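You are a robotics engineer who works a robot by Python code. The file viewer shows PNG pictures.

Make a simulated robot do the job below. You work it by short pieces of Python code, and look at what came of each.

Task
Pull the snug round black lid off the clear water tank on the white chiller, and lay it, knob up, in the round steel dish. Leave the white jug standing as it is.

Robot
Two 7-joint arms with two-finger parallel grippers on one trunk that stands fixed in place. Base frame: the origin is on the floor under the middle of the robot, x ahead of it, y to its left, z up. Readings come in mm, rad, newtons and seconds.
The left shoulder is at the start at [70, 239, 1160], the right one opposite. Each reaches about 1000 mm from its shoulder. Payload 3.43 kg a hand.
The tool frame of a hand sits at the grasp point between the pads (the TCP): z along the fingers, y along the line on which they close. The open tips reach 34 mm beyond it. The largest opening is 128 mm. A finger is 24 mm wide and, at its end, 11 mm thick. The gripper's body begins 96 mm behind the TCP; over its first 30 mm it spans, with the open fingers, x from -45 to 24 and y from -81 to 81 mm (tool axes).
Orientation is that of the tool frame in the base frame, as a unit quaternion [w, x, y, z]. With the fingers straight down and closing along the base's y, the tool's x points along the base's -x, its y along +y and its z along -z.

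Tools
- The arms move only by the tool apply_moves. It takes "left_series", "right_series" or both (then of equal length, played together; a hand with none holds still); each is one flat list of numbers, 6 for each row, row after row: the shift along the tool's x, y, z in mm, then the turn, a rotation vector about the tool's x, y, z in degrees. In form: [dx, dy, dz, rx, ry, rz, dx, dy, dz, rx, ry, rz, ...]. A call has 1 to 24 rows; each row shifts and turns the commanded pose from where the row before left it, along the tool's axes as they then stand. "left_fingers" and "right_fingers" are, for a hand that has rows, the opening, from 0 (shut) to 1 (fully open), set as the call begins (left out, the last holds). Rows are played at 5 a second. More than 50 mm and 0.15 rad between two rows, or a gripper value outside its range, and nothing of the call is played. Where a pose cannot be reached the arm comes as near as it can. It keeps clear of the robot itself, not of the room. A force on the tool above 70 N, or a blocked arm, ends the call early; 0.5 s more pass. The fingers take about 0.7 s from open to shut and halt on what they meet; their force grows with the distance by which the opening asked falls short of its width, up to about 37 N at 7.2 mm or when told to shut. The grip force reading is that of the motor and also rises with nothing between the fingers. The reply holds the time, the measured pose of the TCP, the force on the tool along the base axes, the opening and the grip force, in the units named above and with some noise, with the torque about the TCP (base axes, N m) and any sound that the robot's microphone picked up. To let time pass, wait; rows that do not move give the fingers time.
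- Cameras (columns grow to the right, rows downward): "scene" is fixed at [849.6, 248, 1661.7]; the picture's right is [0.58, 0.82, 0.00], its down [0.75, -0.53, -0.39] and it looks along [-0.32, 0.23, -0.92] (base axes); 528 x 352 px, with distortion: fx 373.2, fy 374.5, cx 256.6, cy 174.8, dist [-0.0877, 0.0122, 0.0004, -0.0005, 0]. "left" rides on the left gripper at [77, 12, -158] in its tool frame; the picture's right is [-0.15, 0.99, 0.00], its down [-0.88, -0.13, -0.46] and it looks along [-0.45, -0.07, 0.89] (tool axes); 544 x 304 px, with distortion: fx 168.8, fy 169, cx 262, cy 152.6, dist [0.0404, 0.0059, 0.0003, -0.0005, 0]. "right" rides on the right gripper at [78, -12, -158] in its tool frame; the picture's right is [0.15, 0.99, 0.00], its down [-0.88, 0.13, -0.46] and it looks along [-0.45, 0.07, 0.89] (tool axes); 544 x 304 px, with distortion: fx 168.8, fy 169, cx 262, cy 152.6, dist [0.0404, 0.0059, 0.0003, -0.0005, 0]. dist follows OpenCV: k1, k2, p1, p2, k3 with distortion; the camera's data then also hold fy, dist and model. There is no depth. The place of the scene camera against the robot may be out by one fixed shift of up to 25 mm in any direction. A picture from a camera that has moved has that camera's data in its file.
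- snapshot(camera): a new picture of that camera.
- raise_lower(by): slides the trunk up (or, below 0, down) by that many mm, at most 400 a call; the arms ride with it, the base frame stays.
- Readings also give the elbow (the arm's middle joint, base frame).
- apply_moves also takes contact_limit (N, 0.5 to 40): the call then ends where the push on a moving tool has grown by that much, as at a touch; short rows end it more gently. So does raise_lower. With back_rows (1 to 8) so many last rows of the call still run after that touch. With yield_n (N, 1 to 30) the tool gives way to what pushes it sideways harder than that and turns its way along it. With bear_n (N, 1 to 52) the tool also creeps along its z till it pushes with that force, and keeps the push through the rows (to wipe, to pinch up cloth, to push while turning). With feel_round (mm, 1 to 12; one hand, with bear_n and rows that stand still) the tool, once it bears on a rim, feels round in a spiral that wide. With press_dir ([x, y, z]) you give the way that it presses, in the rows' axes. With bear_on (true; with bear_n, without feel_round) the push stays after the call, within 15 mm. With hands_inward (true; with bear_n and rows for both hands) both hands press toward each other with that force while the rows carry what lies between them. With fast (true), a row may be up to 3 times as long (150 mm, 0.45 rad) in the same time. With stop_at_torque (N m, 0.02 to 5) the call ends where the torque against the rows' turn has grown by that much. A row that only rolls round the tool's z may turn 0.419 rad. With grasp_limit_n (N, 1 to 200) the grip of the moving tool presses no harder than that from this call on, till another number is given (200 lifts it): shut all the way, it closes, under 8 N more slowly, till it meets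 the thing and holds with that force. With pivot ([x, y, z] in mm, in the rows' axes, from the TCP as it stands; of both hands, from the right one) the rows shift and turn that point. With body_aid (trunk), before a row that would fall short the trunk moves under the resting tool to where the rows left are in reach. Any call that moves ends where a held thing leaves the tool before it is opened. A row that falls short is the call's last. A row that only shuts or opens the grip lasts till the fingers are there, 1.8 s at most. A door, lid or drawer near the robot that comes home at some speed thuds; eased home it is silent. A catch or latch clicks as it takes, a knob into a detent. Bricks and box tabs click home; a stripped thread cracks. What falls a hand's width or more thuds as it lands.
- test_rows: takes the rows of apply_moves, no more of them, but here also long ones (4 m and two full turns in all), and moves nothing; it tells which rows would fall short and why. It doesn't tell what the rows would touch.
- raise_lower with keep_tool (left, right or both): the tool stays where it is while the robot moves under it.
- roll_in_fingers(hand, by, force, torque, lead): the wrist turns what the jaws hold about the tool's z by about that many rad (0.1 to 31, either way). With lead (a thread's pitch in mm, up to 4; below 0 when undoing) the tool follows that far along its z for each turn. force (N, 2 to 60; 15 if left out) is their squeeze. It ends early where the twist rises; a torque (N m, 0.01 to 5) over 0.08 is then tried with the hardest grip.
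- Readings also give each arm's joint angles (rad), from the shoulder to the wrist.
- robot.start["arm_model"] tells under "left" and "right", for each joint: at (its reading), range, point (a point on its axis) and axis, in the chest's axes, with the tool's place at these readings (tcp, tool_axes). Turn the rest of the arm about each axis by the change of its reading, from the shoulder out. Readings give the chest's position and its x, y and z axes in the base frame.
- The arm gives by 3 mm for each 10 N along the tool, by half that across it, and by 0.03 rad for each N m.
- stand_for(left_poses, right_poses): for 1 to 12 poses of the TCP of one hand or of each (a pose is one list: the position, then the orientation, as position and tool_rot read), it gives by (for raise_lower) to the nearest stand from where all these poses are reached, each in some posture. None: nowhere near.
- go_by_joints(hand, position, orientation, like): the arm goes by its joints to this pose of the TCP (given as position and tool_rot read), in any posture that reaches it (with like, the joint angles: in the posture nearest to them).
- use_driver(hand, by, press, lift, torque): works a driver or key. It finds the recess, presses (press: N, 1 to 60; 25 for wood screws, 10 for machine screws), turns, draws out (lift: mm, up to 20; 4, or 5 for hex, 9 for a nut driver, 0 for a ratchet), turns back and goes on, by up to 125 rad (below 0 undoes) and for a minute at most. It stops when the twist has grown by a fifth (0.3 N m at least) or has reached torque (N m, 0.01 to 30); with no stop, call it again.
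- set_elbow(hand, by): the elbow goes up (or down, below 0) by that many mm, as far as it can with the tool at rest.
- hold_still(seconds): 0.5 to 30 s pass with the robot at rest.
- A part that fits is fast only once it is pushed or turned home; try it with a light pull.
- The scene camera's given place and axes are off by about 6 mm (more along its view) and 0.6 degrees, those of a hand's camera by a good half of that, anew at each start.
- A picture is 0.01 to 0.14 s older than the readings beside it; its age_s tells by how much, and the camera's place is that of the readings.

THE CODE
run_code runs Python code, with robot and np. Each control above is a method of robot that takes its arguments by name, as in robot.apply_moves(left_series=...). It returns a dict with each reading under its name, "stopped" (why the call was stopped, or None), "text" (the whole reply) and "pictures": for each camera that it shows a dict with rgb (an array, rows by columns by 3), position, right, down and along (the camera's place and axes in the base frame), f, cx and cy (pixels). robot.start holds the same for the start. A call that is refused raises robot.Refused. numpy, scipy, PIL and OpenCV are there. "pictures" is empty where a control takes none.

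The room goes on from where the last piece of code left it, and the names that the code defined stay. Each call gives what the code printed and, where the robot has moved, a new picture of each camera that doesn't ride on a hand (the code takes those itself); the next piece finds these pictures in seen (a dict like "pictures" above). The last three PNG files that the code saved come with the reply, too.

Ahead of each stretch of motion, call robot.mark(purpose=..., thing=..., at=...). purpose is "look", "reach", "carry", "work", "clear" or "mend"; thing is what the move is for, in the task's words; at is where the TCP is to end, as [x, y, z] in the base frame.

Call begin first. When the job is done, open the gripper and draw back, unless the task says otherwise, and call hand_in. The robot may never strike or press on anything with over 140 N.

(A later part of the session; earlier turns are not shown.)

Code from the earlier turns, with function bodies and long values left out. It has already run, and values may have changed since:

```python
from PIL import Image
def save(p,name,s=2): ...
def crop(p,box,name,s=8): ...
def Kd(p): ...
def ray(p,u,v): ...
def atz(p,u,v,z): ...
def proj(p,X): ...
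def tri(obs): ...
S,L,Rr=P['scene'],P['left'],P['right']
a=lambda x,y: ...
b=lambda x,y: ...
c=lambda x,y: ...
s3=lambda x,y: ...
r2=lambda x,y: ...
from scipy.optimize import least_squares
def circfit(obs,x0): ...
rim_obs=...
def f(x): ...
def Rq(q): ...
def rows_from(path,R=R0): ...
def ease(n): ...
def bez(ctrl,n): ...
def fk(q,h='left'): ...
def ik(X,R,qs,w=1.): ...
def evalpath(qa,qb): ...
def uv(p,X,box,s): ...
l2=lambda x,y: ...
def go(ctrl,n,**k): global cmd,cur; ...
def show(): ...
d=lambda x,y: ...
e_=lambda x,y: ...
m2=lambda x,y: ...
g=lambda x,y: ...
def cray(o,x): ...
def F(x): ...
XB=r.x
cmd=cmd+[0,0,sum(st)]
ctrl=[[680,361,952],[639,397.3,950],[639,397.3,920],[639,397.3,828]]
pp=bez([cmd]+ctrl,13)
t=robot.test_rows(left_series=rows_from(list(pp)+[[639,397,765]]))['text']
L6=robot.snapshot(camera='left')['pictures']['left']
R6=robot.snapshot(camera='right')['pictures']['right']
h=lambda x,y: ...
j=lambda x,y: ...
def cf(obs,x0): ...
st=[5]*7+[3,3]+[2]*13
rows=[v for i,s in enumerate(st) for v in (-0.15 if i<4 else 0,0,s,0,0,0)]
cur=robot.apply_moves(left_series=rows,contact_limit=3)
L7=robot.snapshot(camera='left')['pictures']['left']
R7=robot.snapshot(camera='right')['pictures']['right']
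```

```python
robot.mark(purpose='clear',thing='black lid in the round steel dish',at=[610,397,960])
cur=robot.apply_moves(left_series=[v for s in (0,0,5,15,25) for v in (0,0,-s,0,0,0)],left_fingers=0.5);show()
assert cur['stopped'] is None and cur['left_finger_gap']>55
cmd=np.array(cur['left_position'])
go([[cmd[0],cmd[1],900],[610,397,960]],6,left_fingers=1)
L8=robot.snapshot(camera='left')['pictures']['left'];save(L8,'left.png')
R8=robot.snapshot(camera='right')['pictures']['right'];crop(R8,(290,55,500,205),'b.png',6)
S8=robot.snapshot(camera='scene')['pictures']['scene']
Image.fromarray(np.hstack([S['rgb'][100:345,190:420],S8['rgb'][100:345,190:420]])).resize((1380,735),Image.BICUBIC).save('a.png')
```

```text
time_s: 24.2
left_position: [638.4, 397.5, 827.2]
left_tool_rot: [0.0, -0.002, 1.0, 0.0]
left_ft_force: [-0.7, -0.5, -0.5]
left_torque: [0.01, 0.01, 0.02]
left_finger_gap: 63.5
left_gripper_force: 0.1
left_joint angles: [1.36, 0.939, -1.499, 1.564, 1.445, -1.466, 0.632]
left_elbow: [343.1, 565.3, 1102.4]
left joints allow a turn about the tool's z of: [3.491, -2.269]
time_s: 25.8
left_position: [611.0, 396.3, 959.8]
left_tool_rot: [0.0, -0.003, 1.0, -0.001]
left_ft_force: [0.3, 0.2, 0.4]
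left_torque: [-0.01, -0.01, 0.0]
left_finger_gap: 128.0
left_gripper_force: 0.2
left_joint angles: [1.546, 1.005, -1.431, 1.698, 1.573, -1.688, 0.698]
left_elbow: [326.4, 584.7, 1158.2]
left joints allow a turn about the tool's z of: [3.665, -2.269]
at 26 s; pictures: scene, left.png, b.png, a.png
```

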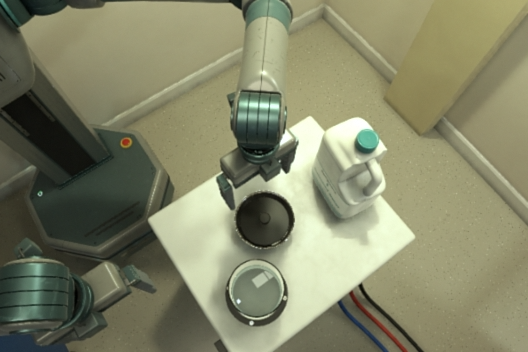

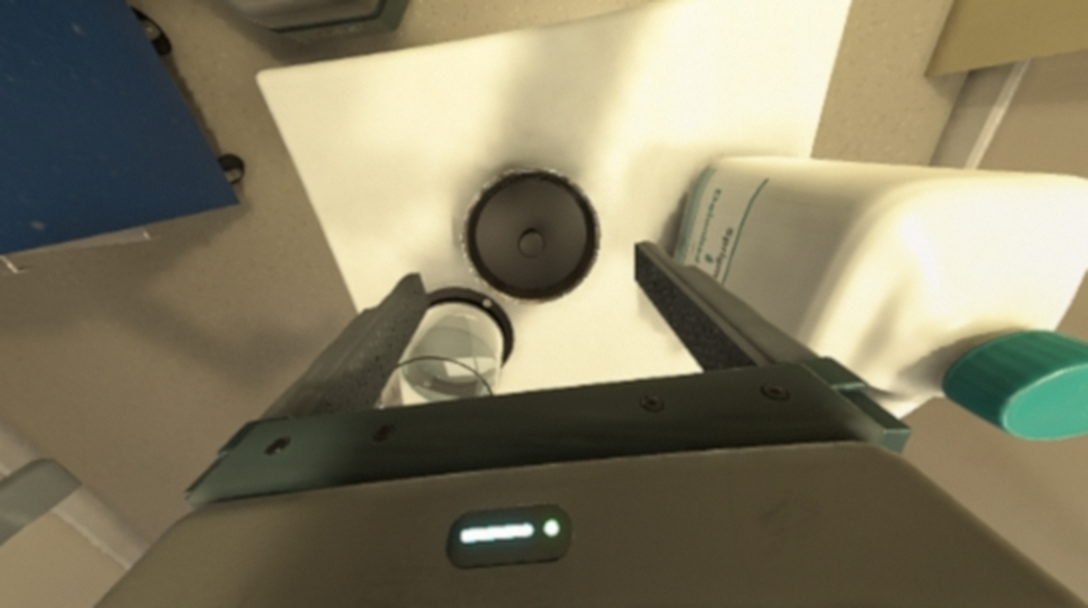

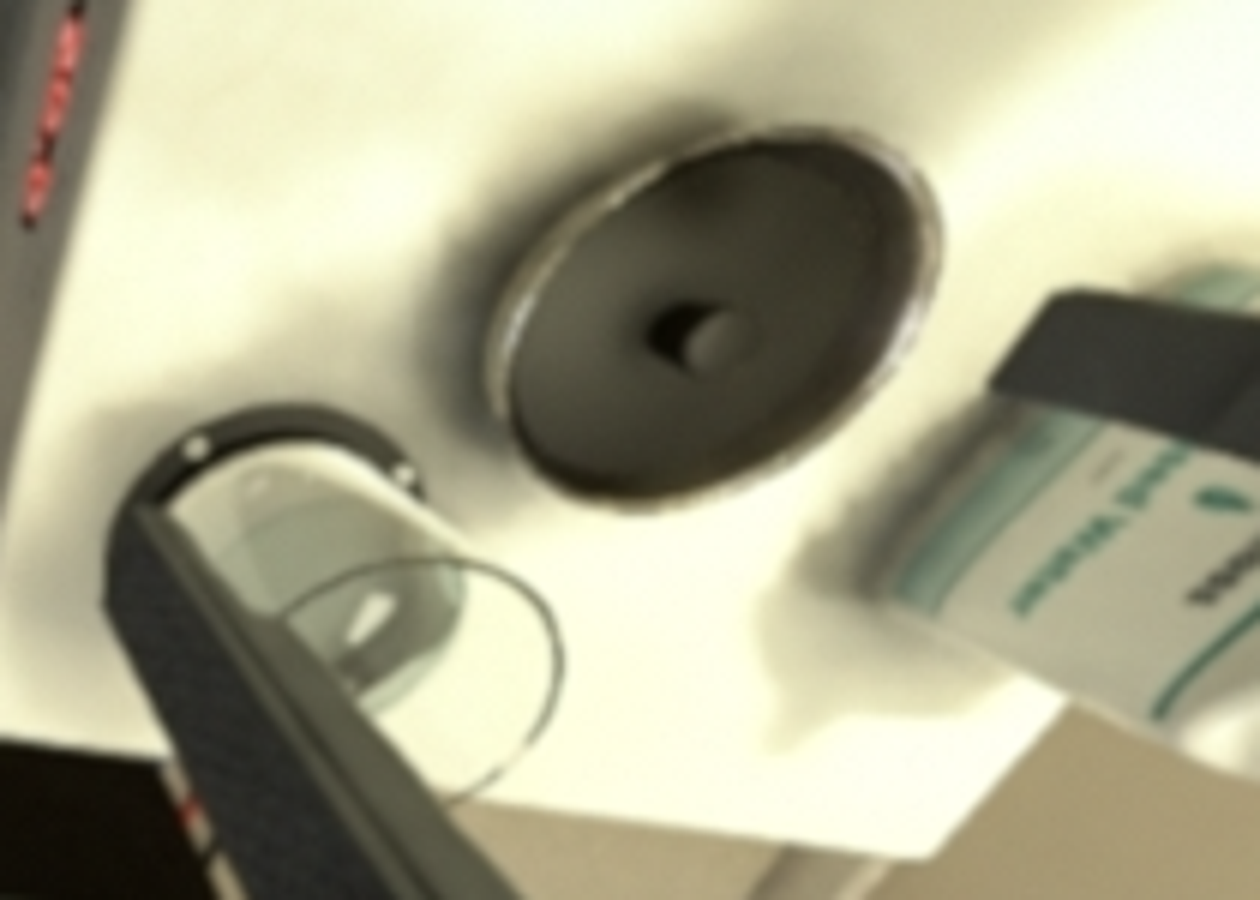

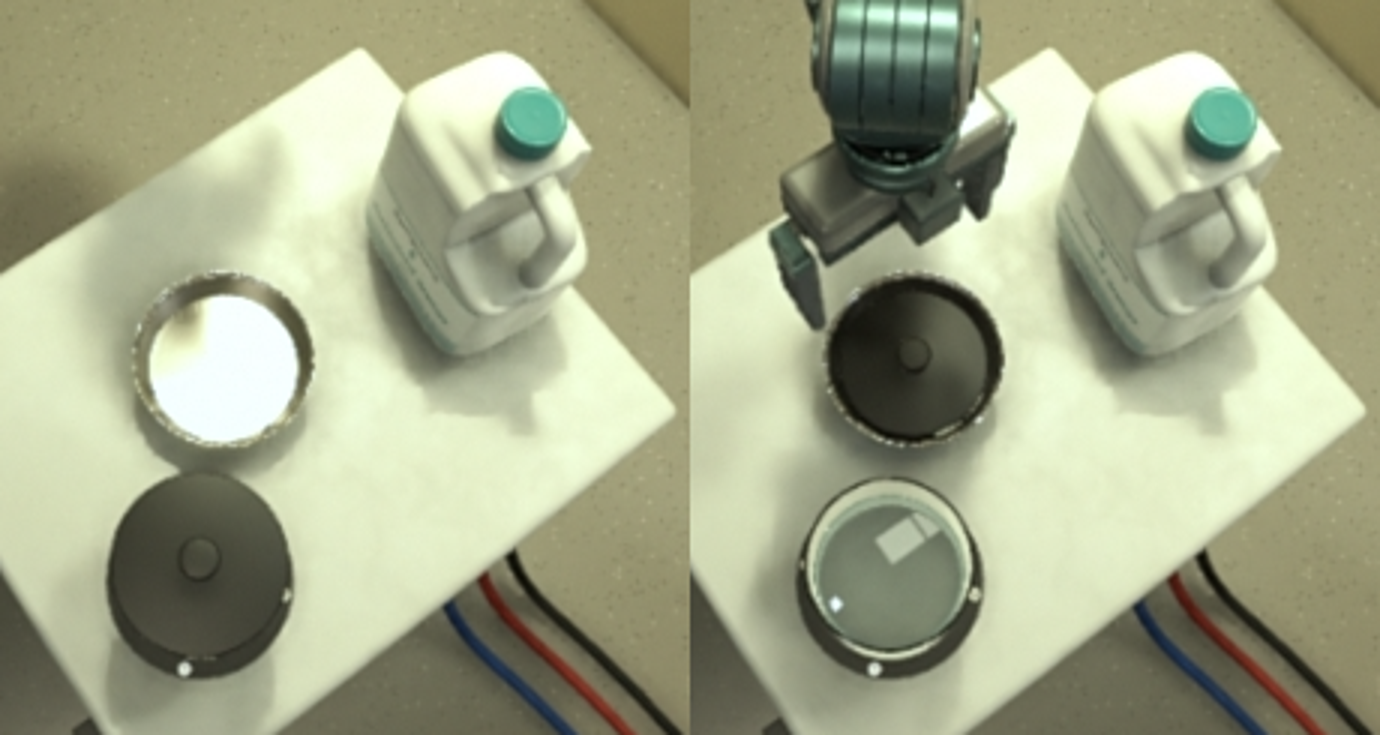

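Request:
hand_in()

```text
Handed in.
```

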